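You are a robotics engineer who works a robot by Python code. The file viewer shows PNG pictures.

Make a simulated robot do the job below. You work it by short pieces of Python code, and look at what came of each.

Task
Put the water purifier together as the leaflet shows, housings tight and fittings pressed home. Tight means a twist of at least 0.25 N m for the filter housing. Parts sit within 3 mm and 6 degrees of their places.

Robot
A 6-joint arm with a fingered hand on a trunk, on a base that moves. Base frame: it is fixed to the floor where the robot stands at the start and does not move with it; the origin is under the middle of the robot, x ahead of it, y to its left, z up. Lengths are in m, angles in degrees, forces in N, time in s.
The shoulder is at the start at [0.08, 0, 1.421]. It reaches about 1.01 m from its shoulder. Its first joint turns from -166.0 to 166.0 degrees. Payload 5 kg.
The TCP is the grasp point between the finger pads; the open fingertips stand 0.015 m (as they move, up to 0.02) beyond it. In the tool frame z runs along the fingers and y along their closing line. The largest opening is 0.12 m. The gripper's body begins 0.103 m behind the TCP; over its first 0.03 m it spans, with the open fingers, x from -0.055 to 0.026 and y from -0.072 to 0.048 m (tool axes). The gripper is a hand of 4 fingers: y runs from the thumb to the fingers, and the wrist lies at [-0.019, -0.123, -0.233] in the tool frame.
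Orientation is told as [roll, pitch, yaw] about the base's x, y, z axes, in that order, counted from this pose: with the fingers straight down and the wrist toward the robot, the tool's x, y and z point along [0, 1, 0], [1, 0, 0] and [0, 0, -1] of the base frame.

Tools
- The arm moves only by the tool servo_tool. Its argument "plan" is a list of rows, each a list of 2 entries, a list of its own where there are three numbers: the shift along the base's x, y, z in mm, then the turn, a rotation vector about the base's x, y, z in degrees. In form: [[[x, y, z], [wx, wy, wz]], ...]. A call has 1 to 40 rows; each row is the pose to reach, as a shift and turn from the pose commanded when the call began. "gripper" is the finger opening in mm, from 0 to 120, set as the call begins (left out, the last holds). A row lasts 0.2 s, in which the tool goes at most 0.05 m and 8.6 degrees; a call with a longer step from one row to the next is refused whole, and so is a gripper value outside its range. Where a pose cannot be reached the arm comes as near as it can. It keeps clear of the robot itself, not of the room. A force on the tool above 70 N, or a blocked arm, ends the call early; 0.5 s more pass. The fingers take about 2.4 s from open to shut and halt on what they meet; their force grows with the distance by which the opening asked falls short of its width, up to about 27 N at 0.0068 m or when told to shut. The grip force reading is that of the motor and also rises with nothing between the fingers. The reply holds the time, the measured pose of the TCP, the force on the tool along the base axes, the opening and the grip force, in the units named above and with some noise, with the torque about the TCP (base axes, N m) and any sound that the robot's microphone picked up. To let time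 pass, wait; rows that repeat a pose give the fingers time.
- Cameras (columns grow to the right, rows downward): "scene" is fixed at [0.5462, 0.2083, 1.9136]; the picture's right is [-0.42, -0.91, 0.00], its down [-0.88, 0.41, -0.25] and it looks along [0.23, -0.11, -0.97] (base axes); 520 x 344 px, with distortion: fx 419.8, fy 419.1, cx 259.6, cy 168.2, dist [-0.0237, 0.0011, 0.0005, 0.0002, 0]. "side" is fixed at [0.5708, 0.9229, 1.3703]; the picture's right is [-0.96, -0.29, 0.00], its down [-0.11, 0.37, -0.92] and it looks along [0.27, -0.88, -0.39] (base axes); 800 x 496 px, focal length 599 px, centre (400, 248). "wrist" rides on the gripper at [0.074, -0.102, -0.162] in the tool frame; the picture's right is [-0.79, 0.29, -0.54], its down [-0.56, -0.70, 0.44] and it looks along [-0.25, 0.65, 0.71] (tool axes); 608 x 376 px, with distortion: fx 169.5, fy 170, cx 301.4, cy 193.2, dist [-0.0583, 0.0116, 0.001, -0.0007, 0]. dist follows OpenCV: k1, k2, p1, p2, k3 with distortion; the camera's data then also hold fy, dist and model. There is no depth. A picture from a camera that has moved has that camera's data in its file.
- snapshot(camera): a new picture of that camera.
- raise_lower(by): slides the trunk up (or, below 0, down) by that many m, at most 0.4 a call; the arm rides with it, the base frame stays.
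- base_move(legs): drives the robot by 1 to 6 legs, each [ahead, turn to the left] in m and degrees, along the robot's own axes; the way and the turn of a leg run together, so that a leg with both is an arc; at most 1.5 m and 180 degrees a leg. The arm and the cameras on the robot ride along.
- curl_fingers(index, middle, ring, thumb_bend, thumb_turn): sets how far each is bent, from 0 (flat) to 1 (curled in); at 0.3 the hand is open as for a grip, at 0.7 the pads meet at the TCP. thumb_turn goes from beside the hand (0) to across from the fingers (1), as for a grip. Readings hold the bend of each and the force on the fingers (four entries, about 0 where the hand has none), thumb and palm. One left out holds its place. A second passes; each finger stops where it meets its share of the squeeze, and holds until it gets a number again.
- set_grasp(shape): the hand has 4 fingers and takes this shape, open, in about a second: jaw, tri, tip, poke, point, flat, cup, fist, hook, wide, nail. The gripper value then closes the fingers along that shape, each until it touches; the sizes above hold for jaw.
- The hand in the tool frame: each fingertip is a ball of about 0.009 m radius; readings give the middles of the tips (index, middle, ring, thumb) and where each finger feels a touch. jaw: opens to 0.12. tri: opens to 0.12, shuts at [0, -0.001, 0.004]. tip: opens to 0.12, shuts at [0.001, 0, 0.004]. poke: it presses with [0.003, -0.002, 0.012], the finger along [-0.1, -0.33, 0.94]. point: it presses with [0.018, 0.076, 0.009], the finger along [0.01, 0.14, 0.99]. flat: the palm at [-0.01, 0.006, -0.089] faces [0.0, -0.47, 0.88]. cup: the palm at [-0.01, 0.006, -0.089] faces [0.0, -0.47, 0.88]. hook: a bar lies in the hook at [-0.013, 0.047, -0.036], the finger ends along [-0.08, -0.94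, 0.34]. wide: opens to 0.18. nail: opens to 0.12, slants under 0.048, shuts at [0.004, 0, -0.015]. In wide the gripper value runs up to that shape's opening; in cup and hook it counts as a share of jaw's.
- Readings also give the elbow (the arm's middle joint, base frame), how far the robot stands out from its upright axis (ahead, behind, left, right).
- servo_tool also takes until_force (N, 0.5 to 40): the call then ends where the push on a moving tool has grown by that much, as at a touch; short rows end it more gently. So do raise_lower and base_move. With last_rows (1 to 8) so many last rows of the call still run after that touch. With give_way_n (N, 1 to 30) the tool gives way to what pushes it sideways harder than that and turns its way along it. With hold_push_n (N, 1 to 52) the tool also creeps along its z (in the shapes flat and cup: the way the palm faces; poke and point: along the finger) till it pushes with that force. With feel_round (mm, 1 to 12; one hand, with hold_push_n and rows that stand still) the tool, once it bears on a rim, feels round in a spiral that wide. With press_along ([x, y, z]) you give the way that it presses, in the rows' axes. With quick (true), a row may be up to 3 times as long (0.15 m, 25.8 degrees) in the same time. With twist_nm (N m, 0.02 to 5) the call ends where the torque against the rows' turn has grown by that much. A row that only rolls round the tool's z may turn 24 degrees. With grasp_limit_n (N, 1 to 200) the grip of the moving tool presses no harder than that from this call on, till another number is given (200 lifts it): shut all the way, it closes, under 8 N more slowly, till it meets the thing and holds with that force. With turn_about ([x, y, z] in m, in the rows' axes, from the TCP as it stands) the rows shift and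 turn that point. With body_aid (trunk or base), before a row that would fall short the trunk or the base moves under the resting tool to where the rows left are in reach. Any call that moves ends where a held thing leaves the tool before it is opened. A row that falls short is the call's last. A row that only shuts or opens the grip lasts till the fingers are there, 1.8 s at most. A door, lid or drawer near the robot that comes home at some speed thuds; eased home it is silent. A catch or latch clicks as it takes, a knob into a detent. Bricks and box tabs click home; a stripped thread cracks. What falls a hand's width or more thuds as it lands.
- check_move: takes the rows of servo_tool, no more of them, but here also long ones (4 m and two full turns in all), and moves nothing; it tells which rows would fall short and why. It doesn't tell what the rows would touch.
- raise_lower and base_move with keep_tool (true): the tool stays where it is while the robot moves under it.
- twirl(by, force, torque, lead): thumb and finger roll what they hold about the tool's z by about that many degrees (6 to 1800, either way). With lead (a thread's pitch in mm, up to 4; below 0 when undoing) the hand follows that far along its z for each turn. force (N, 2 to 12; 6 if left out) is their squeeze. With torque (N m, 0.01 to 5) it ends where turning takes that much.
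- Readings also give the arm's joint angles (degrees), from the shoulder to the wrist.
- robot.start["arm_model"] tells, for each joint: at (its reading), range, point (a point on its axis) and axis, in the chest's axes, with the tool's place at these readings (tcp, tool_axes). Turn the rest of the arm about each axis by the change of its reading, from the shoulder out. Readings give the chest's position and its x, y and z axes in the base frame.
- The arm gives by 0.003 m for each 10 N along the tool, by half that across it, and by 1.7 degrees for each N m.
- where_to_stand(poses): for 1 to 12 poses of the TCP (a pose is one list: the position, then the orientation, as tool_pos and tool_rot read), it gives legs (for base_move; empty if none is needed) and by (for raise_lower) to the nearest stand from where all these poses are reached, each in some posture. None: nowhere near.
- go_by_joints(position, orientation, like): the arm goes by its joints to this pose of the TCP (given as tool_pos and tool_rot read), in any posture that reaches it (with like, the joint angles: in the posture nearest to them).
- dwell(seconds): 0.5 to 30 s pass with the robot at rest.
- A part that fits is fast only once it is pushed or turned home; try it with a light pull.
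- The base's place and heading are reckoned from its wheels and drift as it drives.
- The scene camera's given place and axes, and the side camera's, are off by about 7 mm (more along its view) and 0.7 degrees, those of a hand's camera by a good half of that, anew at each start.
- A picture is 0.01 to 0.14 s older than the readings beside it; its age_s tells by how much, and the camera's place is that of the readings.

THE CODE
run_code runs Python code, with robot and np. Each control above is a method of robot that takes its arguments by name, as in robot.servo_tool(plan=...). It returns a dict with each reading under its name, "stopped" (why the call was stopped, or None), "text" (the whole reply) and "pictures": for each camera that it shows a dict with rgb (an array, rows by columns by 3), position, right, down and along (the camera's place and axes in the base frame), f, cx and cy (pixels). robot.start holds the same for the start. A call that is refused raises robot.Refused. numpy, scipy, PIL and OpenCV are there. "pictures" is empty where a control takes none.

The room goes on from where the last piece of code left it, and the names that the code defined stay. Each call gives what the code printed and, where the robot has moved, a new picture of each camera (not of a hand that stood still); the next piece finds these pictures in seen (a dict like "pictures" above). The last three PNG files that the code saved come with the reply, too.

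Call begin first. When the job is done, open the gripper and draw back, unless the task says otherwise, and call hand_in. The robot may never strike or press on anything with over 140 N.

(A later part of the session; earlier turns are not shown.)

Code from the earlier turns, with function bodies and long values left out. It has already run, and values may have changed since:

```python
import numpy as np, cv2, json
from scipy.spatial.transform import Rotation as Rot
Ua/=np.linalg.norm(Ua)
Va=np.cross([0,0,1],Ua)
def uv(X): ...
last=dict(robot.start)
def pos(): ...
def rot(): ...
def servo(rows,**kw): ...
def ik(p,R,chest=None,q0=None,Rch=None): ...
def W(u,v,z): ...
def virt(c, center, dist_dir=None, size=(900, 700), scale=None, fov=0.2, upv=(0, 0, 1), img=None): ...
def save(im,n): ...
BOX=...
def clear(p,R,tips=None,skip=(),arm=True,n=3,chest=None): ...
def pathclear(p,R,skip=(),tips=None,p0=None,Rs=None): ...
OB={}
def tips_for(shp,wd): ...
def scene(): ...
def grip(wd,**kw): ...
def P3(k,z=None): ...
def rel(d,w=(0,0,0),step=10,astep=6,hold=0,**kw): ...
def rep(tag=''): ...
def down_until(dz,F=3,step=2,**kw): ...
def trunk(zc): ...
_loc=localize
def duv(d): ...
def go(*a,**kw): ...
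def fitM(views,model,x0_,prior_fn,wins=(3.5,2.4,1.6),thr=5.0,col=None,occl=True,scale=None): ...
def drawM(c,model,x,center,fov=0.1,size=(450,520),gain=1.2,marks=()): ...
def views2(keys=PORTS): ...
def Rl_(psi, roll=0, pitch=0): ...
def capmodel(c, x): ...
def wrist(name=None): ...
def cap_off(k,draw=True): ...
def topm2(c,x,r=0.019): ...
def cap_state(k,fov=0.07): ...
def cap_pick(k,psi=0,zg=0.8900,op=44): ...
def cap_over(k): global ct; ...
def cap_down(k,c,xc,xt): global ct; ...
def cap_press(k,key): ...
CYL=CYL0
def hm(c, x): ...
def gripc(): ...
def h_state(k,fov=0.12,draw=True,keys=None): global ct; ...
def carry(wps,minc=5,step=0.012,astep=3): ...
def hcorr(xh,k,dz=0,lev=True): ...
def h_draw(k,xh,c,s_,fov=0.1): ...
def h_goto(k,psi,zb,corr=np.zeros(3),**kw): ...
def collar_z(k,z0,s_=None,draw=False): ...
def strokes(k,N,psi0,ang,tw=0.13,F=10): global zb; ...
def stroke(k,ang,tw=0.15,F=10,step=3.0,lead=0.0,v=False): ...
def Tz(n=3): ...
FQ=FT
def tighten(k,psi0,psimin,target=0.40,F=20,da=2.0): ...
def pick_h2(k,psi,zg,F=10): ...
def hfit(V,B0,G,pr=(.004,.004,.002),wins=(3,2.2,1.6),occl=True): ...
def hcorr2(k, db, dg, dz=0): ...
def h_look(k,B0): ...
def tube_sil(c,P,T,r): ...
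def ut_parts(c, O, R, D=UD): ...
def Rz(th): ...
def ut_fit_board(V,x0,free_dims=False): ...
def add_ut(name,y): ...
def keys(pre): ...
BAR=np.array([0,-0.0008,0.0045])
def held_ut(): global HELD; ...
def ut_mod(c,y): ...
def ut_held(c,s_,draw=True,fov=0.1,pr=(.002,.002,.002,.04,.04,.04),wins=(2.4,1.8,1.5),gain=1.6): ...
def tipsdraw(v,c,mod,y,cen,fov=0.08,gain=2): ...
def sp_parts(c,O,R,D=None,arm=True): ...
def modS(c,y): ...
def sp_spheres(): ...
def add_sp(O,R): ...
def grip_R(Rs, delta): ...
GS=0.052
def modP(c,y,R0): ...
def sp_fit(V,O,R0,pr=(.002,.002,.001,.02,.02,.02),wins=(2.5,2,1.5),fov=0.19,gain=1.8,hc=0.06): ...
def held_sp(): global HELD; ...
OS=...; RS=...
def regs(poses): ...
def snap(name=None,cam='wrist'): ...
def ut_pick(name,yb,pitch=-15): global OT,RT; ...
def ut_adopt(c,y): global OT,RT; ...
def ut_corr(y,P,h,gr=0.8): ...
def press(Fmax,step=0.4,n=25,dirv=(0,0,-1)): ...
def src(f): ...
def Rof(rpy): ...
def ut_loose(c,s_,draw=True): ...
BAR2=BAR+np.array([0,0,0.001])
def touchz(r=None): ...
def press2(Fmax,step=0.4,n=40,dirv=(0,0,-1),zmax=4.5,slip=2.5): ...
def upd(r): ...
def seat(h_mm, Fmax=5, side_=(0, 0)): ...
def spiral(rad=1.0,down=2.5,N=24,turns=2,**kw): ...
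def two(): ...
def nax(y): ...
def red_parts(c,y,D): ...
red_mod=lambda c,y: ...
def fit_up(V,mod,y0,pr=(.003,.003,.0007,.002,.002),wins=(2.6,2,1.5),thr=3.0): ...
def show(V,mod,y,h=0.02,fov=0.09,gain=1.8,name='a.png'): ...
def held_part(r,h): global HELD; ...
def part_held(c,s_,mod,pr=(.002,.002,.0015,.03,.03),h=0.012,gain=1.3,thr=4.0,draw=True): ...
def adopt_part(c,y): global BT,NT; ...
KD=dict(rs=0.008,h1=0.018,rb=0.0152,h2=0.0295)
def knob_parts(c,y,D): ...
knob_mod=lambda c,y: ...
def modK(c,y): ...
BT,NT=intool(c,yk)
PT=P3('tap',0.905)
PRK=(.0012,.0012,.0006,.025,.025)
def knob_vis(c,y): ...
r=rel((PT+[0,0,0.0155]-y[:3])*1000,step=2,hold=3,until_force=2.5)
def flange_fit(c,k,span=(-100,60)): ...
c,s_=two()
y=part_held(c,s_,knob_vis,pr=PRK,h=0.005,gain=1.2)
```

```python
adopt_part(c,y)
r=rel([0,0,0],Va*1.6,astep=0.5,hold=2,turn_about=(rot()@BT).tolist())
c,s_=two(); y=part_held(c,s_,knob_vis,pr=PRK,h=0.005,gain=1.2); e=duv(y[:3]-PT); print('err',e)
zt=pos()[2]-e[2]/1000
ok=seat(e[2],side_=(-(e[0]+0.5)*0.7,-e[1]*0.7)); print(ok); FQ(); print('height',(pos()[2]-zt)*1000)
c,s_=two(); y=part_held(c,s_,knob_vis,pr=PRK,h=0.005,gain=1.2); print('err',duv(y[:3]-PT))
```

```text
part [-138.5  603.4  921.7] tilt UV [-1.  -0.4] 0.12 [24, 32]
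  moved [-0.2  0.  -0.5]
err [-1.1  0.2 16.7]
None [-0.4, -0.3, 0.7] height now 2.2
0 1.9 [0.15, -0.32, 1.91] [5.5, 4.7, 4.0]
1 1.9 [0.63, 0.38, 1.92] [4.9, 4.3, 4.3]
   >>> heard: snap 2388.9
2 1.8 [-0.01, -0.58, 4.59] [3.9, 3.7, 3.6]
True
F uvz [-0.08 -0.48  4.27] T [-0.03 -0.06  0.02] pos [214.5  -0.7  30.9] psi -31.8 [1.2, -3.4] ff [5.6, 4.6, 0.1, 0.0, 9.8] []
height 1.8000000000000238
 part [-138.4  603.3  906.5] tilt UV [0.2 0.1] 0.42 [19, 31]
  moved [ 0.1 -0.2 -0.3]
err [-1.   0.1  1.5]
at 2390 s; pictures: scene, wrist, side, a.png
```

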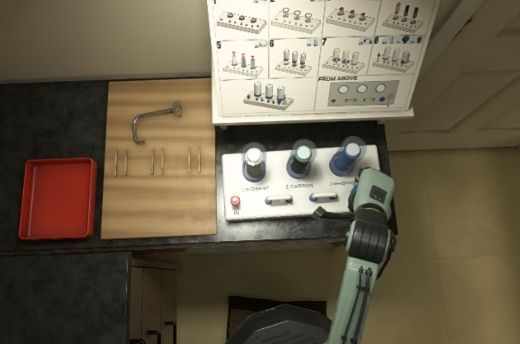

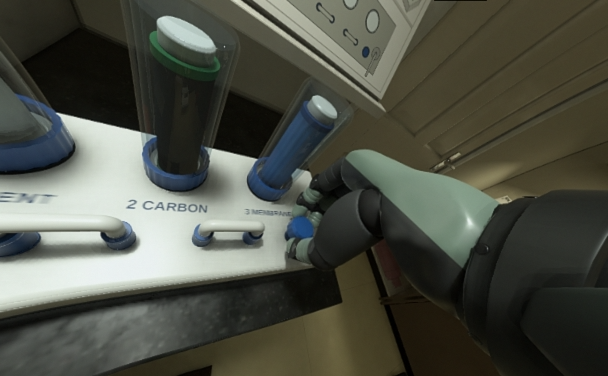

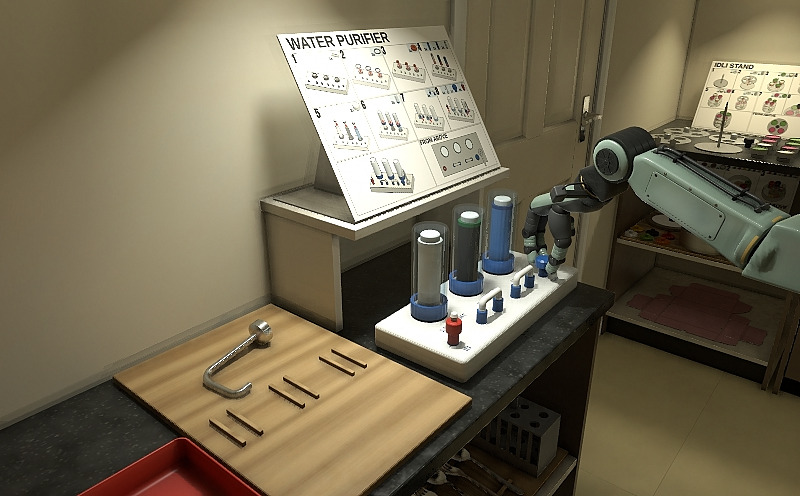

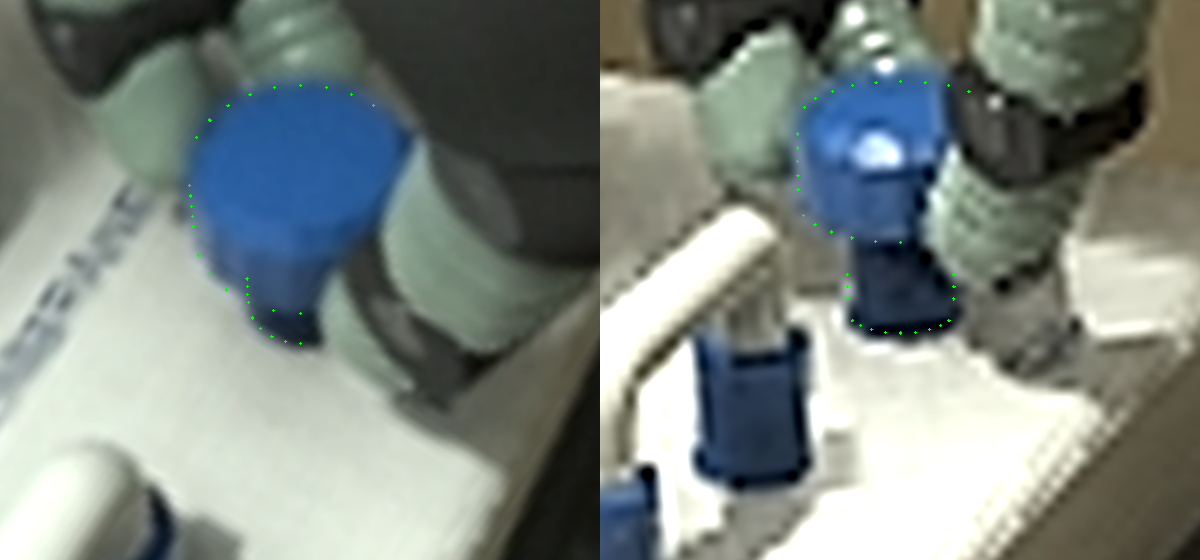

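```python
def pulltest(F_=2.5,dzmax=2.0,n=16):
    z0=pos()[2]; cu=0; base=None
    for i in range(n):
        r=servo([[[0,0,0.5],[0,0,0]]]*3); cu+=0.5; F=r['mean force']; print(cu,round((pos()[2]-z0)*1000,1),F[2],end=' | ')
        if F[2]<-F_ or (pos()[2]-z0)*1000>dzmax: break
    print()
pulltest()
rel([0,0,-1.5],step=0.75,hold=1); FQ()
grip(40); rep(); HELD=[]
CYL['knobon']=[PT@Ua,PT@Va,0.0155,0.905,0.938]
r=rel(np.array([0,0,40]),step=5,until_force=2); print(r['stopped'])
go(W(-0.14,0.575,1.02),rot(),step=0.01,hold=2)
c=wrist()
save(virt(c,W(-0.15,0.775,1.09),size=(900,600),fov=0.3)['rgb'],'a.png')
sc=scene(); save(cv2.resize(sc['rgb'][0:125,205:430],None,fx=5,fy=5,interpolation=cv2.INTER_CUBIC),'b.png')
```

```text
0.5 0.1 3.18 | 1.0 0.1 2.48 | 1.5 0.3 0.99 | 2.0 0.4 0.42 | 2.5 0.6 -0.8 | 3.0 0.6 -1.83 | 3.5 0.6 -1.68 | 4.0 0.9 -3.71 | 
F uvz [-0.14 -0.33 -0.23] T [ 0.04 -0.05 -0.01] pos [214.7  -0.7  31.5] psi -31.9 [1.1, -3.3] ff [6.4, 4.8, 0.1, 0.0, 9.2] []
 uvz [-0.138, 0.602, 0.936] psi -31.9 rp [1.1, -3.3] F [-0.03, -0.19, -0.15] T [-0.03, 0.03, -0.01] w 0.0392 g 0.1 ff [0.0, 0.0, 0.0, 0.0, 0.0, 0.0] []
None
go [-0.141  0.574  1.02 ] psi -31.9 err [-0.1  1.5 -0.4] clr (15, 'cb') stop None
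at 2402 s; pictures: scene, wrist, side, a.png, b.png
```

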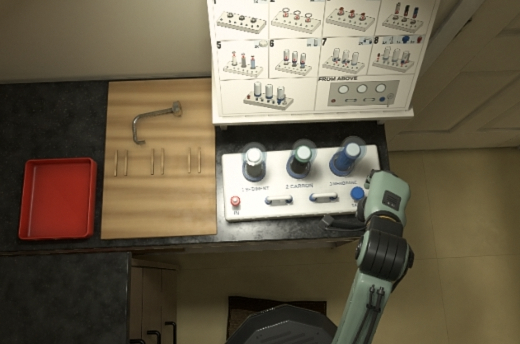

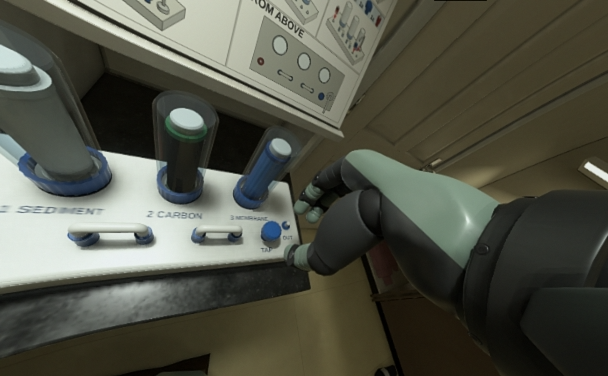

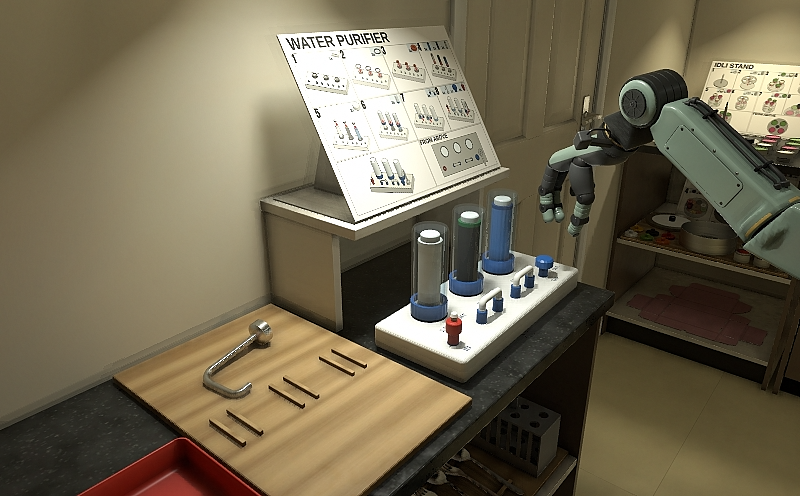

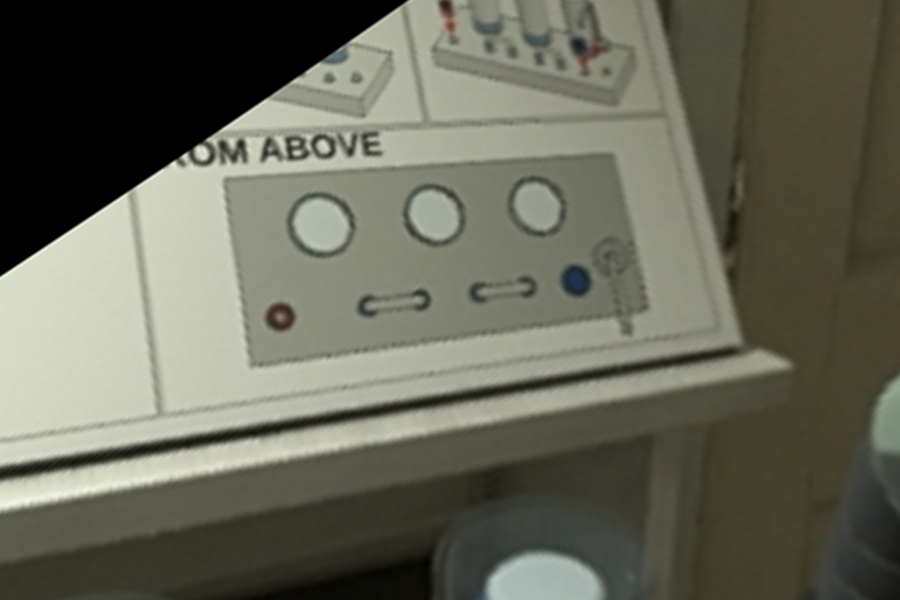

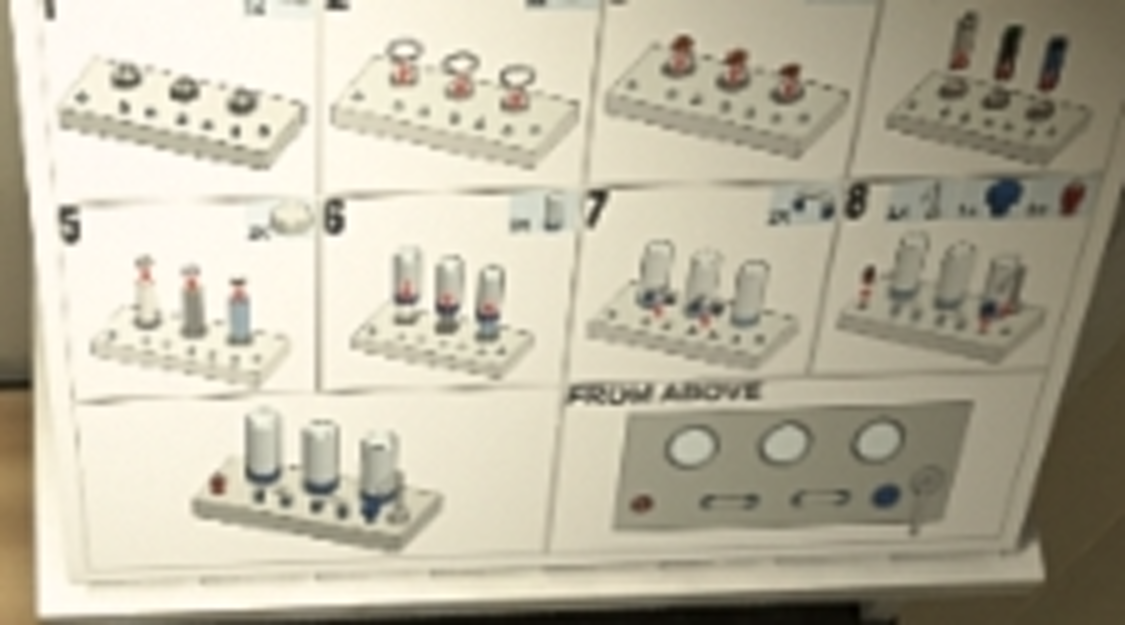

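```python
print(duv(OS),duv(RS.T)/1000,GS, BOX['pbase'],BOX['counter'],BOX['side'])
Of=P3('out',0.9065); Rf=np.c_[-Va,np.cross([0,0,1.],-Va),[0,0,1.]]
ch=np.array(last['chest position']); tp=tips_for('tri',22)
for gs in (0.05,0.06):
  for dl in (-8,0,8):
    R=grip_R(RS,dl); p=OS+gs*RS[:,2]-R@BAR
    R2=grip_R(Rf,dl); p2=Of+gs*Rf[:,2]-R2@BAR
    for zc in (1.25,1.32,1.4):
        chh=np.r_[ch[:2],zc]
        print(gs,dl,zc,'pick',clear(p,R,tips=tp,skip=keys('sp_'),chest=chh,n=2),'\n          place',clear(p2,R2,tips=tp,skip=keys('sp_')+['pin_out'],chest=chh,n=3))
```

```text
[-564.5  872.   889.7] [[ 0.1094 -0.0908 -0.9898]
 [-0.9931 -0.0517 -0.105 ]
 [ 0.2678  0.9587 -0.0958]] 0.052 ((-0.46, 0.56, 0.86), (-0.064, 0.731, 0.905)) ((-1.5, 0.507, 0.0), (-0.03, 0.98, 0.862)) ((-1.5, -0.5, 0), (-0.712, 0.505, 0.86))
Traceback (most recent call last):
  File "code267", line 10, in <module>
    print(gs,dl,zc,'pick',clear(p,R,tips=tp,skip=keys('sp_'),chest=chh,n=2),'\n          place',clear(p2,R2,tips=tp,skip=keys('sp_')+['pin_out'],chest=chh,n=3))
                                                                                                                         ~~~~~~~~~~~^~~~~~~~~~~~
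TypeError: can only concatenate tuple (not "list") to tuple
at 2402 s; pictures: none, as the robot has not moved
```

```python
for gs in (0.05,0.06):
  for dl in (-8,0,8):
    R=grip_R(RS,dl); p=OS+gs*RS[:,2]-R@BAR
    R2=grip_R(Rf,dl); p2=Of+gs*Rf[:,2]-R2@BAR
    for zc in (1.25,1.32,1.4):
        chh=np.r_[ch[:2],zc]
        print(gs,dl,zc,'pick',clear(p,R,tips=tp,skip=keys('sp_'),chest=chh,n=2),'\n          place',clear(p2,R2,tips=tp,skip=tuple(keys('sp_'))+('pin_out',),chest=chh,n=3))
```

```text
0.05 -8 1.25 pick ([(3, 'board'), (11, 'counter')], ([-12.0, 53.0, 0.0, 54.0, -20.0, -63.0, 19.0], 0.0)) 
          place ([(14, 'pbase'), (24, 'knobon'), (44, 'cb')], ([61.0, 30.0, 0.0, 70.0, 91.0, -93.0, 10.0], 0.0))
0.05 -8 1.32 pick ([(3, 'board'), (11, 'counter')], ([-12.0, 51.0, 0.0, 45.0, -22.0, -54.0, 23.0], 0.0)) 
          place ([(14, 'pbase'), (24, 'knobon'), (44, 'cb')], ([61.0, 31.0, 0.0, 57.0, 90.0, -93.0, -2.0], 0.0))
0.05 -8 1.4 pick ([(3, 'board'), (11, 'counter')], ([-12.0, 56.0, 0.0, 22.0, -30.0, -37.0, 34.0], 0.0)) 
          place ([(14, 'pbase'), (24, 'knobon'), (44, 'cb')], ([61.0, 37.0, 0.0, 31.0, 89.0, -93.0, -22.0], 0.0))
0.05 0 1.25 pick ([(5, 'board'), (13, 'counter')], ([-12.0, 61.0, 0.0, 42.0, -17.0, -66.0, 18.0], 0.0)) 
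          place ([(10, 'pbase'), (27, 'knobon'), (41, 'cb')], ([60.0, 36.0, 0.0, 59.0, 91.0, -100.0, 5.0], 0.0))
0.05 0 1.32 pick ([(5, 'board'), (13, 'counter')], ([-12.0, 61.0, 0.0, 29.0, -19.0, -55.0, 23.0], 0.0)) 
          place ([(10, 'pbase'), (27, 'knobon'), (41, 'cb')], ([60.0, 38.0, 0.0, 43.0, 88.0, -100.0, -9.0], 0.0))
0.05 0 1.4 pick ([(5, 'board'), (13, 'counter')], ([-11.0, 62.0, 0.0, 12.0, -26.0, -35.0, 32.0], 0.089)) 
          place ([(10, 'pbase'), (27, 'knobon'), (41, 'cb')], ([61.0, 48.0, 0.0, 12.0, 84.0, -96.0, -31.0], 0.066))
0.05 8 1.25 pick ([(2, 'board'), (10, 'counter')], ([-11.0, 76.0, 0.0, 12.0, -16.0, -58.0, 21.0], 0.018)) 
          place ([(6, 'pbase'), (29, 'knobon'), (39, 'cb')], ([59.0, 44.0, 0.0, 45.0, 90.0, -107.0, -1.0], 0.0))
0.05 8 1.32 pick ([(2, 'board'), (10, 'counter')], ([-11.0, 70.0, 0.0, 12.0, -17.0, -50.0, 23.0], 0.079)) 
          place ([(6, 'pbase'), (29, 'knobon'), (39, 'cb')], ([59.0, 54.0, 0.0, 12.0, 83.0, -105.0, -25.0], 0.007))
0.05 8 1.4 pick ([(2, 'board'), (10, 'counter')], ([-10.0, 63.0, 0.0, 12.0, -20.0, -37.0, 28.0], 0.2)) 
          place ([(6, 'pbase'), (29, 'knobon'), (39, 'cb')], ([60.0, 49.0, 0.0, 12.0, 80.0, -97.0, -31.0], 0.17))
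0.06 -8 1.25 pick ([(2, 'board'), (10, 'counter')], ([-13.0, 54.0, 0.0, 53.0, -20.0, -63.0, 20.0], 0.0)) 
          place ([(21, 'pbase'), (31, 'knobon'), (44, 'cb')], ([61.0, 30.0, 0.0, 71.0, 91.0, -93.0, 12.0], 0.0))
0.06 -8 1.32 pick ([(2, 'board'), (10, 'counter')], ([-13.0, 52.0, 0.0, 43.0, -23.0, -53.0, 24.0], 0.0)) 
          place ([(21, 'pbase'), (31, 'knobon'), (44, 'cb')], ([61.0, 30.0, 0.0, 59.0, 90.0, -93.0, -0.0], 0.0))
0.06 -8 1.4 pick ([(2, 'board'), (10, 'counter')], ([-13.0, 61.0, 0.0, 12.0, -35.0, -33.0, 41.0], 0.003)) 
          place ([(21, 'pbase'), (31, 'knobon'), (44, 'cb')], ([61.0, 36.0, 0.0, 36.0, 89.0, -93.0, -18.0], 0.0))
0.06 0 1.25 pick ([(4, 'board'), (12, 'counter')], ([-12.0, 62.0, 0.0, 39.0, -18.0, -65.0, 20.0], 0.0)) 
          place ([(18, 'pbase'), (33, 'knobon'), (41, 'cb')], ([60.0, 36.0, 0.0, 61.0, 91.0, -100.0, 7.0], 0.0))
0.06 0 1.32 pick ([(4, 'board'), (12, 'counter')], ([-12.0, 62.0, 0.0, 26.0, -20.0, -53.0, 24.0], 0.0)) 
          place ([(18, 'pbase'), (33, 'knobon'), (41, 'cb')], ([60.0, 38.0, 0.0, 46.0, 89.0, -100.0, -6.0], 0.0))
0.06 0 1.4 pick ([(4, 'board'), (12, 'counter')], ([-12.0, 62.0, 0.0, 12.0, -27.0, -35.0, 33.0], 0.107)) 
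          place ([(18, 'pbase'), (33, 'knobon'), (41, 'cb')], ([61.0, 48.0, 0.0, 12.0, 84.0, -97.0, -30.0], 0.044))
0.06 8 1.25 pick ([(1, 'board'), (9, 'counter')], ([-12.0, 75.0, 0.0, 12.0, -16.0, -58.0, 22.0], 0.031)) 
          place ([(15, 'pbase'), (35, 'knobon'), (39, 'cb')], ([59.0, 43.0, 0.0, 47.0, 90.0, -107.0, 1.0], 0.0))
0.06 8 1.32 pick ([(1, 'board'), (9, 'counter')], ([-11.0, 70.0, 0.0, 12.0, -18.0, -49.0, 24.0], 0.093)) 
          place ([(15, 'pbase'), (35, 'knobon'), (39, 'cb')], ([59.0, 50.0, 0.0, 23.0, 85.0, -106.0, -18.0], 0.0))
0.06 8 1.4 pick ([(1, 'board'), (9, 'counter')], ([-11.0, 62.0, 0.0, 12.0, -21.0, -37.0, 29.0], 0.217)) 
          place ([(15, 'pbase'), (35, 'knobon'), (39, 'cb')], ([60.0, 50.0, 0.0, 12.0, 80.0, -98.0, -30.0], 0.149))
at 2402 s; pictures: none, as the robot has not moved
```

```python
Rm=Rl_(0,0,-8)
go(W(-0.22,0.56,1.03),Rl_(-15,0,-6),step=0.015,astep=3)
go(W(-0.45,0.565,1.04),Rm,step=0.015,astep=3)
go(W(-0.60,0.70,1.04),Rl_(6,0,-3),step=0.015,astep=3,gripper=22)
for zc in (1.45,1.4,1.35,1.31): print(clear(pos(),rot(),chest=np.r_[ch[:2],zc]))
trunk(1.31)
GS=0.055; DL=-2
R=grip_R(RS,DL); pS=OS+GS*RS[:,2]-R@BAR2
go(pS+[0,0,0.10],R,step=0.012,astep=3)
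go(pS+[0,0,0.045],R,step=0.008,hold=2)
c,s_=two(); O1,R1=sp_fit([c,s_],OS,RS)
```

```text
go [-0.22   0.562  1.031] psi -14.8 err [ 1.7 -0.2  0.8] clr (27, 'cb') stop None
go [-0.45   0.565  1.039] psi -0.3 err [-0.2  0.3 -0.9] clr (36, 'cg') stop None
go [-0.599  0.7    1.041] psi 6.3 err [-0.1 -0.6  1.1] clr (49, 'cw') stop None
([(86, 'shelf'), (87, 'leaf'), (118, 'legL')], ([-15.0, 30.0, 0.0, 92.0, -14.0, -84.0, 19.0], 0.0))
([(86, 'shelf'), (87, 'leaf'), (118, 'legL')], ([-15.0, 34.0, 0.0, 95.0, -14.0, -91.0, 17.0], 0.0))
([(86, 'shelf'), (87, 'leaf'), (118, 'legL')], ([-15.0, 38.0, 0.0, 97.0, -14.0, -97.0, 15.0], 0.0))
([(86, 'shelf'), (87, 'leaf'), (118, 'legL')], ([-15.0, 42.0, 0.0, 98.0, -14.0, -102.0, 14.0], 0.0))
trunk [0.11414, 0.26538, 1.3107] [-0.599  0.7    1.042] []
go [-0.62   0.867  0.989] psi 6.3 err [-0.   0.1 -1. ] clr (54, 'wall') stop None
go [-0.62   0.865  0.936] psi 6.4 err [-1.3  0.7  1.1] clr (32, 'sp_f2') stop None
 spout [-566.4  869.9  891.4] stem [-0.99  -0.099 -0.1  ] arm [ 0.1   -0.995 -0.008] moved [-1.9 -2.1  1.8] [ 0.3  1.9 -0.5] 0.23 [50, 64]
at 2419 s; pictures: scene, wrist, side, a.png
```

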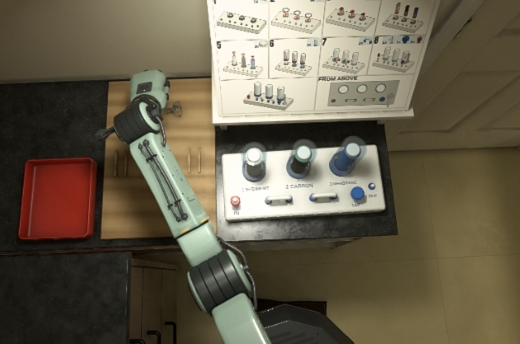

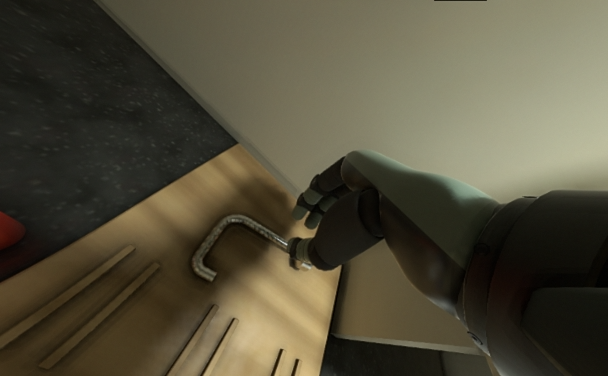

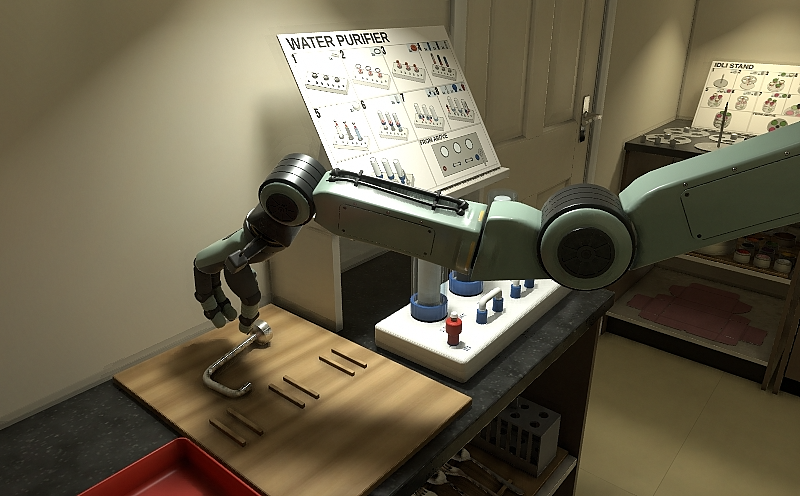

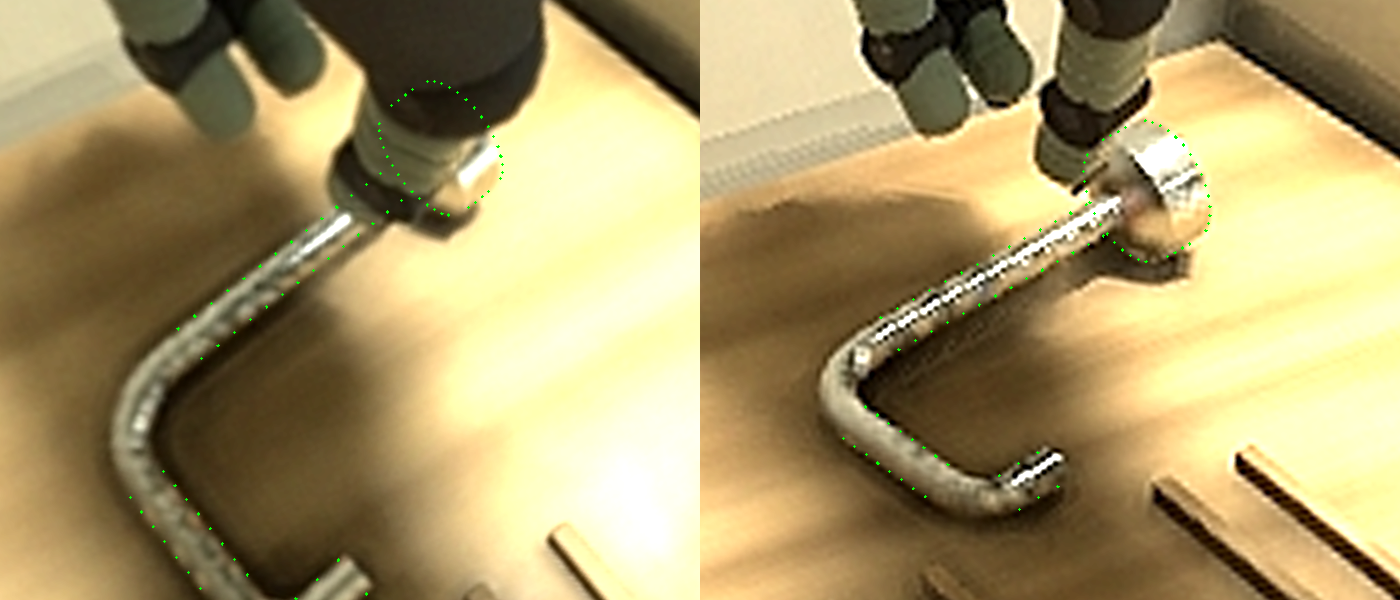

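```python
PRS=(.003,.003,.0002,.01,.01,.02)
O1,R1=sp_fit([c],OS,RS,pr=PRS)
d=O1+GS*R1[:,2]-c['tp']-c['tR']@BAR2; print(duv(d))
r=rel((d+[0,0,0.016])*1000,step=4,until_force=2,hold=2); print(r['stopped'])
c,s_=two(); O1,R1=sp_fit([c],O1,R1,pr=PRS); d=O1+GS*R1[:,2]-c['tp']-c['tR']@BAR2; print(duv(d))
r=rel((d+[0,0,0.003])*1000,step=2,until_force=2,hold=2); print(r['stopped'],uv(pos()))
r=down_until(8,F=1.5,step=0.5); print(r['stopped'],duv(pos()),r['finger forces'],[l for l in r['text'].split('\n') if l.startswith('touch')])
FQ()
c,s_=two(); O2,R2=sp_fit([c,s_],O1,R1); print(duv(O2+GS*R2[:,2]-c['tp']-c['tR']@BAR))
O1,R1=sp_fit([c],O1,R1,pr=PRS); print(duv(O1+GS*R1[:,2]-c['tp']-c['tR']@BAR))
m=lambda cc,y:modP(cc,y,R1)
save(np.hstack([drawM(v,m,np.r_[O1,0,0,0],O1+GS*R1[:,2],fov=0.12,size=(650,550),gain=1.8) for v in (c,s_)]),'a.png')
```

```text
spout [-566.4  870.8  889.7] stem [-0.99  -0.097 -0.103] arm [ 0.102 -0.994 -0.043] moved [-1.9 -1.3 -0. ] [-0.4  0.  -0.5] 0.11 [52]
[ -1.3   0.1 -46.2]
None
 spout [-567.1  871.3  889.7] stem [-0.989 -0.092 -0.116] arm [ 0.098 -0.994 -0.046] moved [-0.7  0.5 -0. ] [-0.8  0.  -0.2] 0.11 [40]
[ -0.5   1.3 -16.3]
None [-0.621  0.867  0.891]
stopped in row 6: the force on the tool changed by as much as was asked; the commanded pose now lies on the row's line, as far along as the tool got [-622.   866.4  889.2] [0.1, 0.1, 0.0, 0.0, 0.3, 0.1] ['touch: [-, -, -, [0.0051, -0.0248, 0.0158]]']
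F uvz [-0.36  0.02  1.5 ] T [-0.04  0.05 -0.02] pos [-269.4  263.3  -15.7] psi 6.4 [-5.8, -4.3] ff [0.0, 0.0, 0.0, 0.0, 1.5] []
 spout [-566.1  870.2  891.1] stem [-0.988 -0.087 -0.131] arm [ 0.093 -0.995 -0.034] moved [ 1.  -1.1  1.5] [-0.6  0.9 -0.4] 0.32 [39, 46]
[ 0.4 -0.3 -1.3]
 spout [-566.   870.8  889.7] stem [-0.988 -0.091 -0.12 ] arm [ 0.098 -0.994 -0.046] moved [ 1.  -0.5 -0. ] [-0.2  0.  -0.1] 0.15 [39]
[ 0.4  0.1 -2.2]
at 2425 s; pictures: scene, wrist, side, a.png
```

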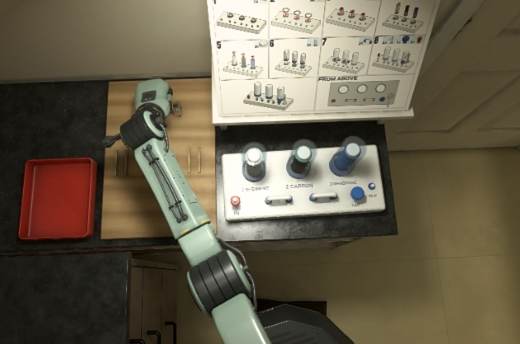

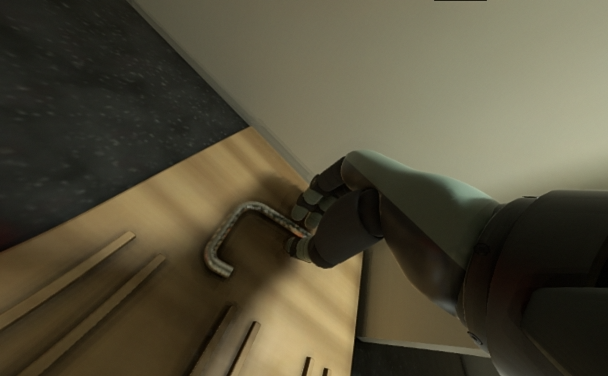

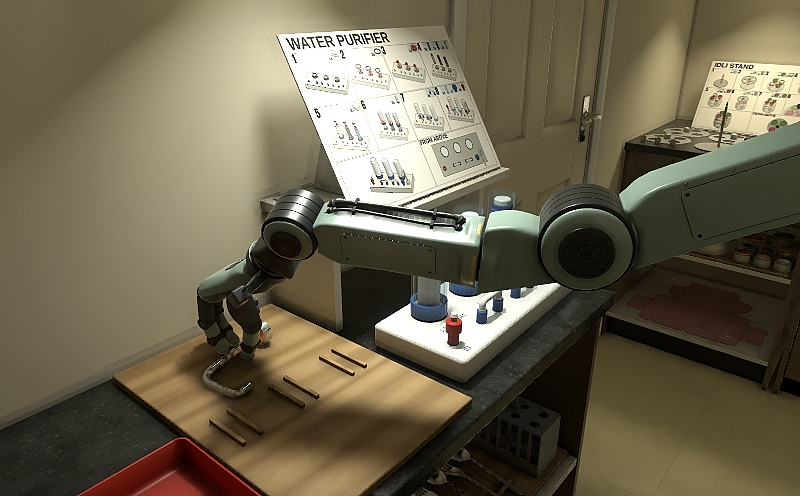

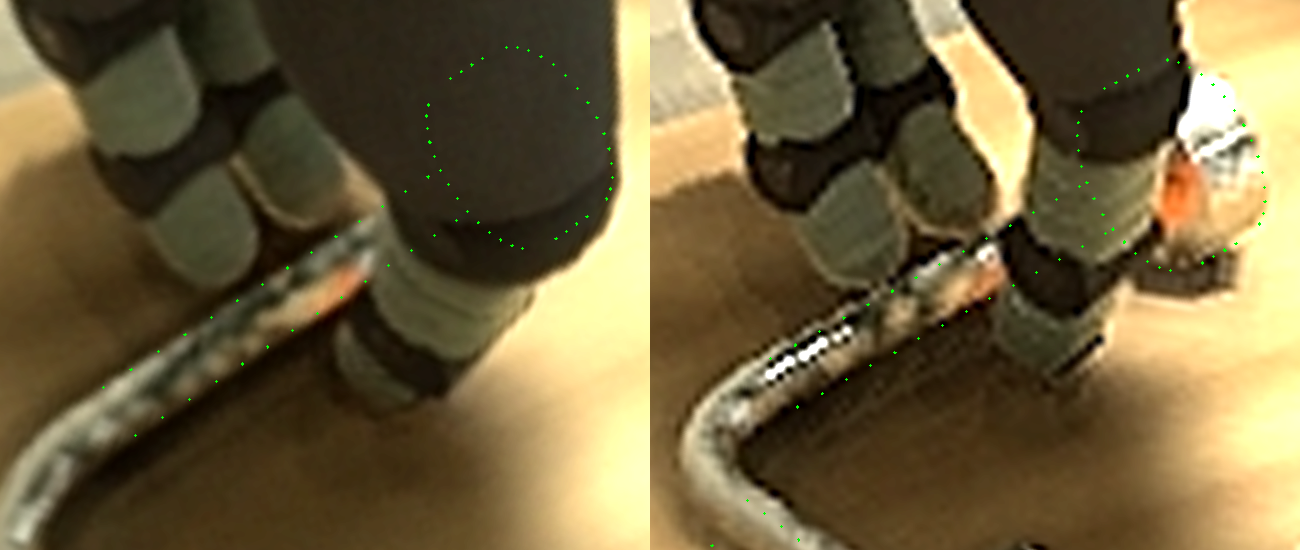

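```python
rel([0,0,1.3],step=0.65,hold=2); FQ()
grip(14); grip(0,grasp_limit_n=5); rep(); grip(0,grasp_limit_n=12); rep()
c,s_=two(); O1,R1=sp_fit([c],O1,R1,pr=(.002,.002,.0005,.01,.01,.02)); print(duv(O1+GS*R1[:,2]-c['tp']-c['tR']@BAR))
OT=c['tR'].T@(O1-c['tp']); RT=c['tR'].T@R1; print(OT*1000,RT); print(last['fingertips'])
m=lambda cc,y:modP(cc,y,R1)
save(np.hstack([drawM(v,m,np.r_[O1,0,0,0],O1+GS*R1[:,2],fov=0.12,size=(650,550),gain=1.8) for v in (c,s_)]),'a.png')
```

```text
F uvz [ 0.07  0.03 -0.31] T [-0.02 -0.02 -0.01] pos [-269.3  263.4  -15.2] psi 6.4 [-5.8, -4.3] ff [0.0, 0.0, 0.0, 0.0, 0.1] []
 uvz [-0.621, 0.866, 0.89] psi 6.5 rp [-5.8, -4.3] F [0.08, -0.26, 0.09] T [-0.02, -0.01, 0.03] w 0.0081 g 4.8 ff [2.6, 2.3, 0.0, 0.0, 4.5, 0.0] ['touch: [[0.0114, 0.004, 0.0051], [-0.0113, 0.0039, 0.0034], -, [0.0002, -0.006, 0.0031]]']
 uvz [-0.622, 0.866, 0.89] psi 6.5 rp [-5.8, -4.3] F [-0.02, -0.23, 0.2] T [-0.01, 0.01, 0.01] w 0.0077 g 12.0 ff [5.4, 5.5, 0.0, 0.0, 11.0, 0.0] ['touch: [[0.0114, 0.0039, 0.0052], [-0.0123, 0.0038, 0.0041], -, [0.0004, -0.006, 0.0036]]']
 spout [-566.1  872.9  889.6] stem [-0.987 -0.1   -0.126] arm [ 0.107 -0.993 -0.046] moved [-0.   2.  -0.1] [-0.3  0.1  0.5] 0.21 [31]
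[ 0.6  1.6 -3. ]
[-55.4236   0.4242   6.2249] [[ 0.0026  0.0258  0.9997]
 [-0.9996  0.029   0.0018]
 [-0.029  -0.9992  0.0258]]
[[0.0106, 0.0106, 0.0044], [-0.0119, 0.0118, 0.0035], [-0.0334, -0.0064, -0.0764], [0.0002, -0.0127, 0.0037]]
at 2430 s; pictures: scene, wrist, side, a.png
```

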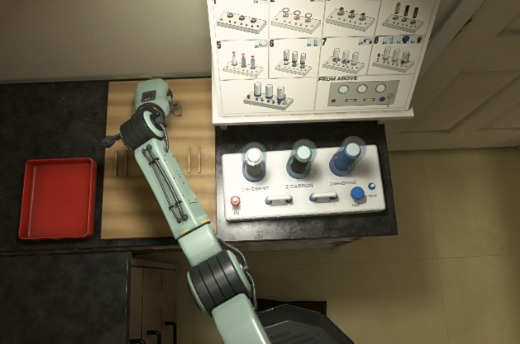

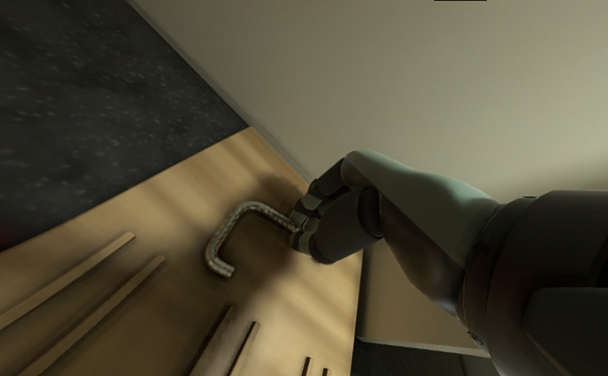

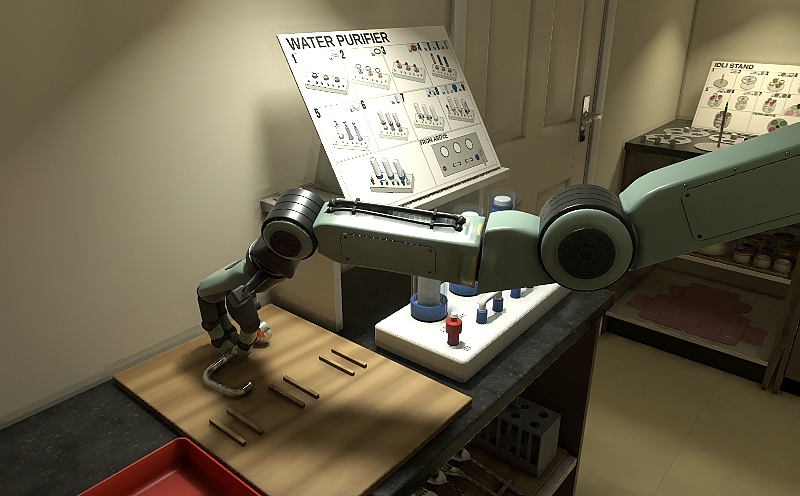

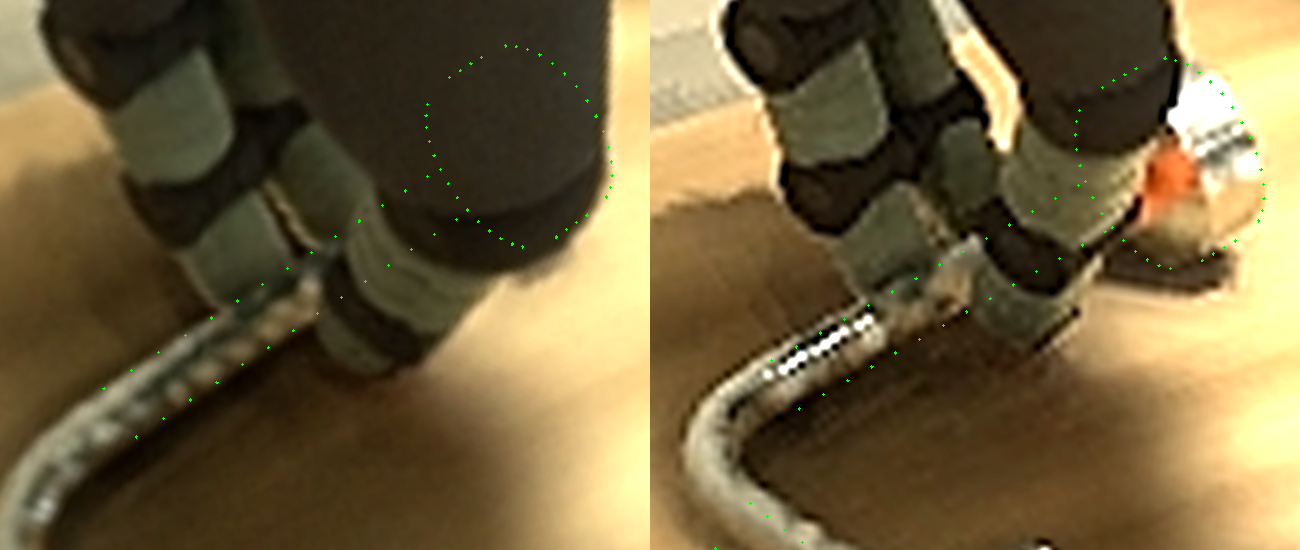

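```python
OT=np.array([-0.0554,-0.00105,0.0040]); RT=Rot.from_matrix(np.array([[0,0.015,1],[-1,0.03,0],[-0.03,-1,0.015]])).as_matrix()
for k in keys('sp_'): del CYL[k]
held_sp()
r=rel([0,0,12],step=1.5); print(r['stopped'],r['width'],r['finger forces'],touchz())
r=rel([0,0,48],step=4); print(r['stopped'],r['width'],r['finger forces'],touchz()); FQ()
c,s_=two(); O1,R1=sp_fit([c,s_],c['tp']+c['tR']@OT,c['tR']@RT,pr=(.001,.001,.001,.03,.03,.03))
print(c['tR'].T@(O1-c['tp'])*1000,c['tR'].T@R1)
Rw=Rf@RT.T; pf=Of-Rw@OT; print(uv(pf))
def Rmix(t,Ra,Rb): return Rot.from_rotvec(Rot.from_matrix(Rb@Ra.T).as_rotvec()*t).as_matrix()@Ra
Ra=Rl_(0,0,-20)
WP=[(W(-0.62,0.78,1.0),rot()),(W(-0.58,0.60,1.05),Ra),(W(-0.45,0.56,1.06),Ra),(W(-0.28,0.56,1.07),Rmix(0.15,Ra,Rw)),(W(-0.14,0.565,1.08),Rmix(0.5,Ra,Rw)),(W(-0.07,0.59,1.07),Rmix(0.85,Ra,Rw)),(W(-0.075,0.615,1.04),Rw),(pf+[0,0,0.04],Rw)]
p0,Rs=pos(),rot()
for p,R in WP:
    print(uv(p),pathclear(p,R,p0=p0,Rs=Rs),ik(p,R)); p0,Rs=p,R
```

```text
None 0.0066 [5.2, 5.2, 0.0, 0.1, 10.3, 0.0] [4.9, 3.6, 4.1]
None 0.0066 [5.2, 5.1, 0.0, 0.1, 10.3, 0.0] [5.6, 5.1, 3.5]
F uvz [ 0.22  0.   -0.81] T [0.03 0.   0.03] pos [-268.7  263.9   45.7] psi 6.6 [-5.9, -4.3] ff [5.1, 5.2, 0.1, 0.0, 10.3] []
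 spout [-566.6  873.   953.1] stem [-0.983 -0.12  -0.138] arm [ 0.122 -0.993 -0.   ] moved [-0.9  0.9  0.2] [-0.5  2.8  0.6] 0.24 [35, 43]
[-54.6615  -0.0464   3.7594] [[-0.0149  0.0354  0.9993]
 [-0.9972  0.0732 -0.0175]
 [-0.0737 -0.9967  0.0342]]
[-0.087  0.624  0.962]
[-0.62  0.78  1.  ] (54, 'wall') (array([-16.,  48.,   0.,  76., -19., -86.,  15.]), 0.0, array([0.518, 0.293, 1.066]))
[-0.58  0.6   1.05] (85, 'shelf') (array([-26.,  24.,   0., 125., -32., -98.,  19.]), 0.0, array([0.385, 0.311, 0.955]))
[-0.45  0.56  1.06] (75, 'cw') (array([ -11.,   16.,    0.,  144.,  -21., -104.,    8.]), 0.0, array([0.345, 0.259, 0.931]))
[-0.28  0.56  1.07] (71, 'cw') (array([  31.,   17.,    0.,  144.,   25., -107.,    7.]), 0.0, array([0.314, 0.152, 0.934]))
[-0.14   0.565  1.08 ] (65, 'cb') (array([  60.,   26.,    0.,  114.,   67., -105.,   12.]), 0.0, array([0.273, 0.053, 0.964]))
[-0.07  0.59  1.07] (71, 'cb') (array([  64.,   34.,    0.,   79.,   86., -102.,   13.]), 0.0, array([0.268, 0.004, 0.996]))
[-0.075  0.615  1.04 ] (55, 'knobon') (array([  62.,   35.,    0.,   64.,   92., -100.,   10.]), 0.0, array([0.281, 0.001, 1.002]))
[-0.087  0.624  1.002] (21, 'knobon') (array([ 61.,  35.,   0.,  58.,  91., -99.,   4.]), 0.0, array([0.287, 0.005, 1.   ]))
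at 2435 s; pictures: scene, wrist, side, a.png
```

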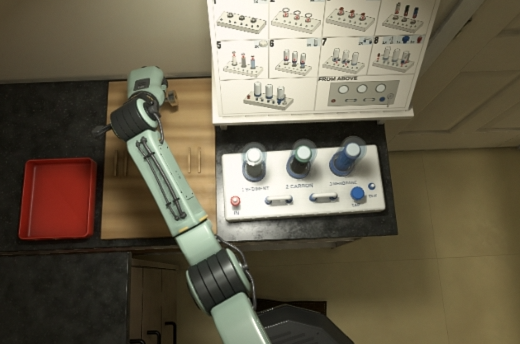

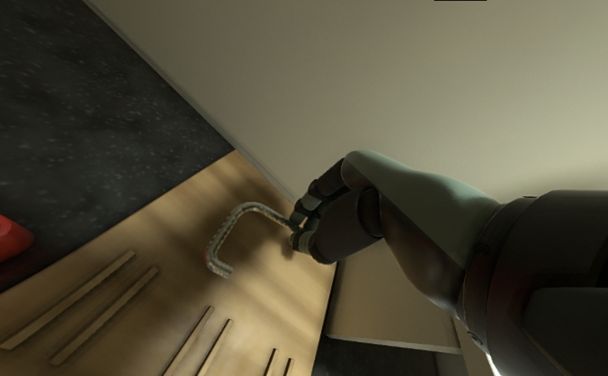

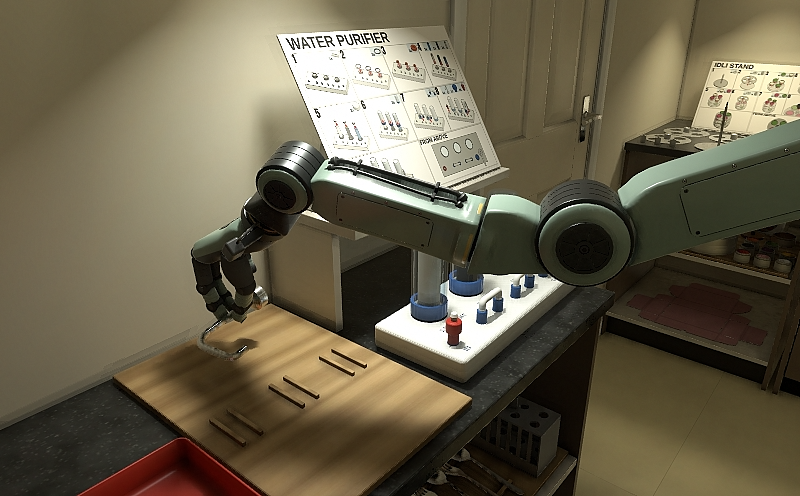

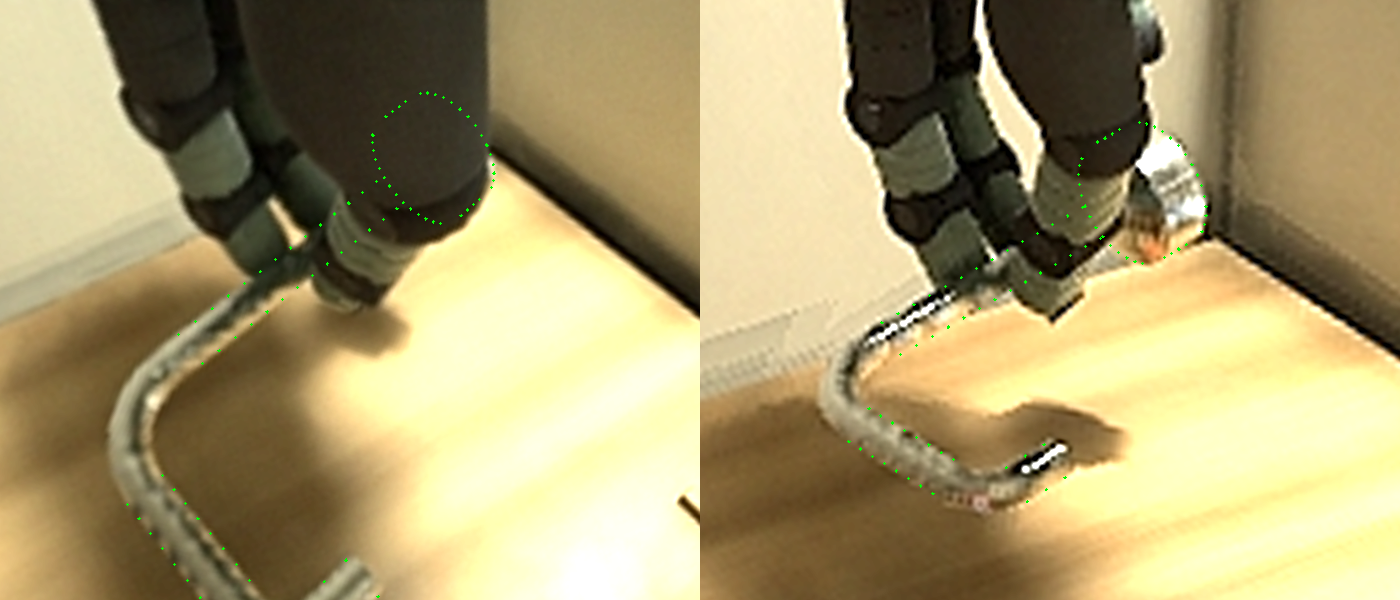

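```python
Ra=Rl_(0,0,-17)
WP=[(W(-0.62,0.78,1.0),rot()),(W(-0.58,0.62,1.04),Ra),(W(-0.45,0.585,1.05),Ra),(W(-0.28,0.585,1.06),Rmix(0.15,Ra,Rw)),(W(-0.14,0.58,1.075),Rmix(0.5,Ra,Rw)),(W(-0.07,0.595,1.07),Rmix(0.85,Ra,Rw)),(W(-0.075,0.615,1.04),Rw),(pf+[0,0,0.04],Rw)]
p0,Rs=pos(),rot()
for p,R in WP:
    print(uv(p),pathclear(p,R,p0=p0,Rs=Rs),ik(p,R)[0]); p0,Rs=p,R
carry(WP,minc=12,step=0.012,astep=2.5)
upd(robot.dwell(seconds=0.6)); print(touchz(),last['joint angles'])
c,s_=two(); O1,R1=sp_fit([c,s_],c['tp']+c['tR']@OT,c['tR']@RT,pr=(.001,.001,.001,.03,.03,.03),gain=1.2,fov=0.22)
```

```text
[-0.62  0.78  1.  ] (54, 'wall') [-16.  48.   0.  76. -19. -86.  15.]
[-0.58  0.62  1.04] (84, 'shelf') [-23.  26.   0. 121. -29. -98.  19.]
[-0.45   0.585  1.05 ] (51, 'cw') [  -9.   19.    0.  138.  -18. -104.    8.]
[-0.28   0.585  1.06 ] (43, 'cw') [  30.   20.    0.  139.   24. -107.    6.]
[-0.14   0.58   1.075] (43, 'cb') [  58.   28.    0.  111.   65. -105.   11.]
[-0.07   0.595  1.07 ] (57, 'cb') [  64.   35.    0.   78.   86. -102.   12.]
[-0.075  0.615  1.04 ] (55, 'knobon') [  62.   35.    0.   64.   92. -100.   10.]
[-0.087  0.624  1.002] (21, 'knobon') [ 61.  35.   0.  58.  91. -99.   4.]
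[-0.621  0.781  1.   ] 0.0056 [5.7, 4.8, 0.0, 0.0, 10.4, 0.1] []
[-0.577  0.62   1.04 ] 0.0052 [5.6, 4.6, 0.0, 0.0, 10.2, 0.0] []
[-0.451  0.585  1.05 ] 0.0052 [5.5, 4.6, 0.1, 0.1, 10.2, 0.0] []
[-0.279  0.586  1.06 ] 0.0052 [5.1, 5.4, 0.0, 0.1, 10.5, 0.0] []
[-0.141  0.58   1.075] 0.0049 [5.4, 5.7, 0.0, 0.0, 11.2, 0.0] []
[-0.071  0.595  1.07 ] 0.0042 [5.2, 6.1, 0.0, 0.0, 11.2, 0.0] []
[-0.073  0.614  1.039] 0.0042 [5.4, 6.2, 0.0, 0.0, 11.3, 0.1] []
[-0.088  0.625  1.004] 0.0042 [5.3, 6.2, 0.0, 0.0, 11.2, 0.0] []
[6.0, 4.7, 4.1] [60.5, 34.7, 0.0, 59.0, 91.0, -98.7, 4.1]
 spout [-91.3 623.6 947.3] stem [-0.062  0.001  0.998] arm [-0.007 -1.     0.   ] moved [ 2.  -0.4 -0.3] [-3.   1.2 -0.4] 0.4 [30, 67]
at 2457 s; pictures: scene, wrist, side, a.png
```

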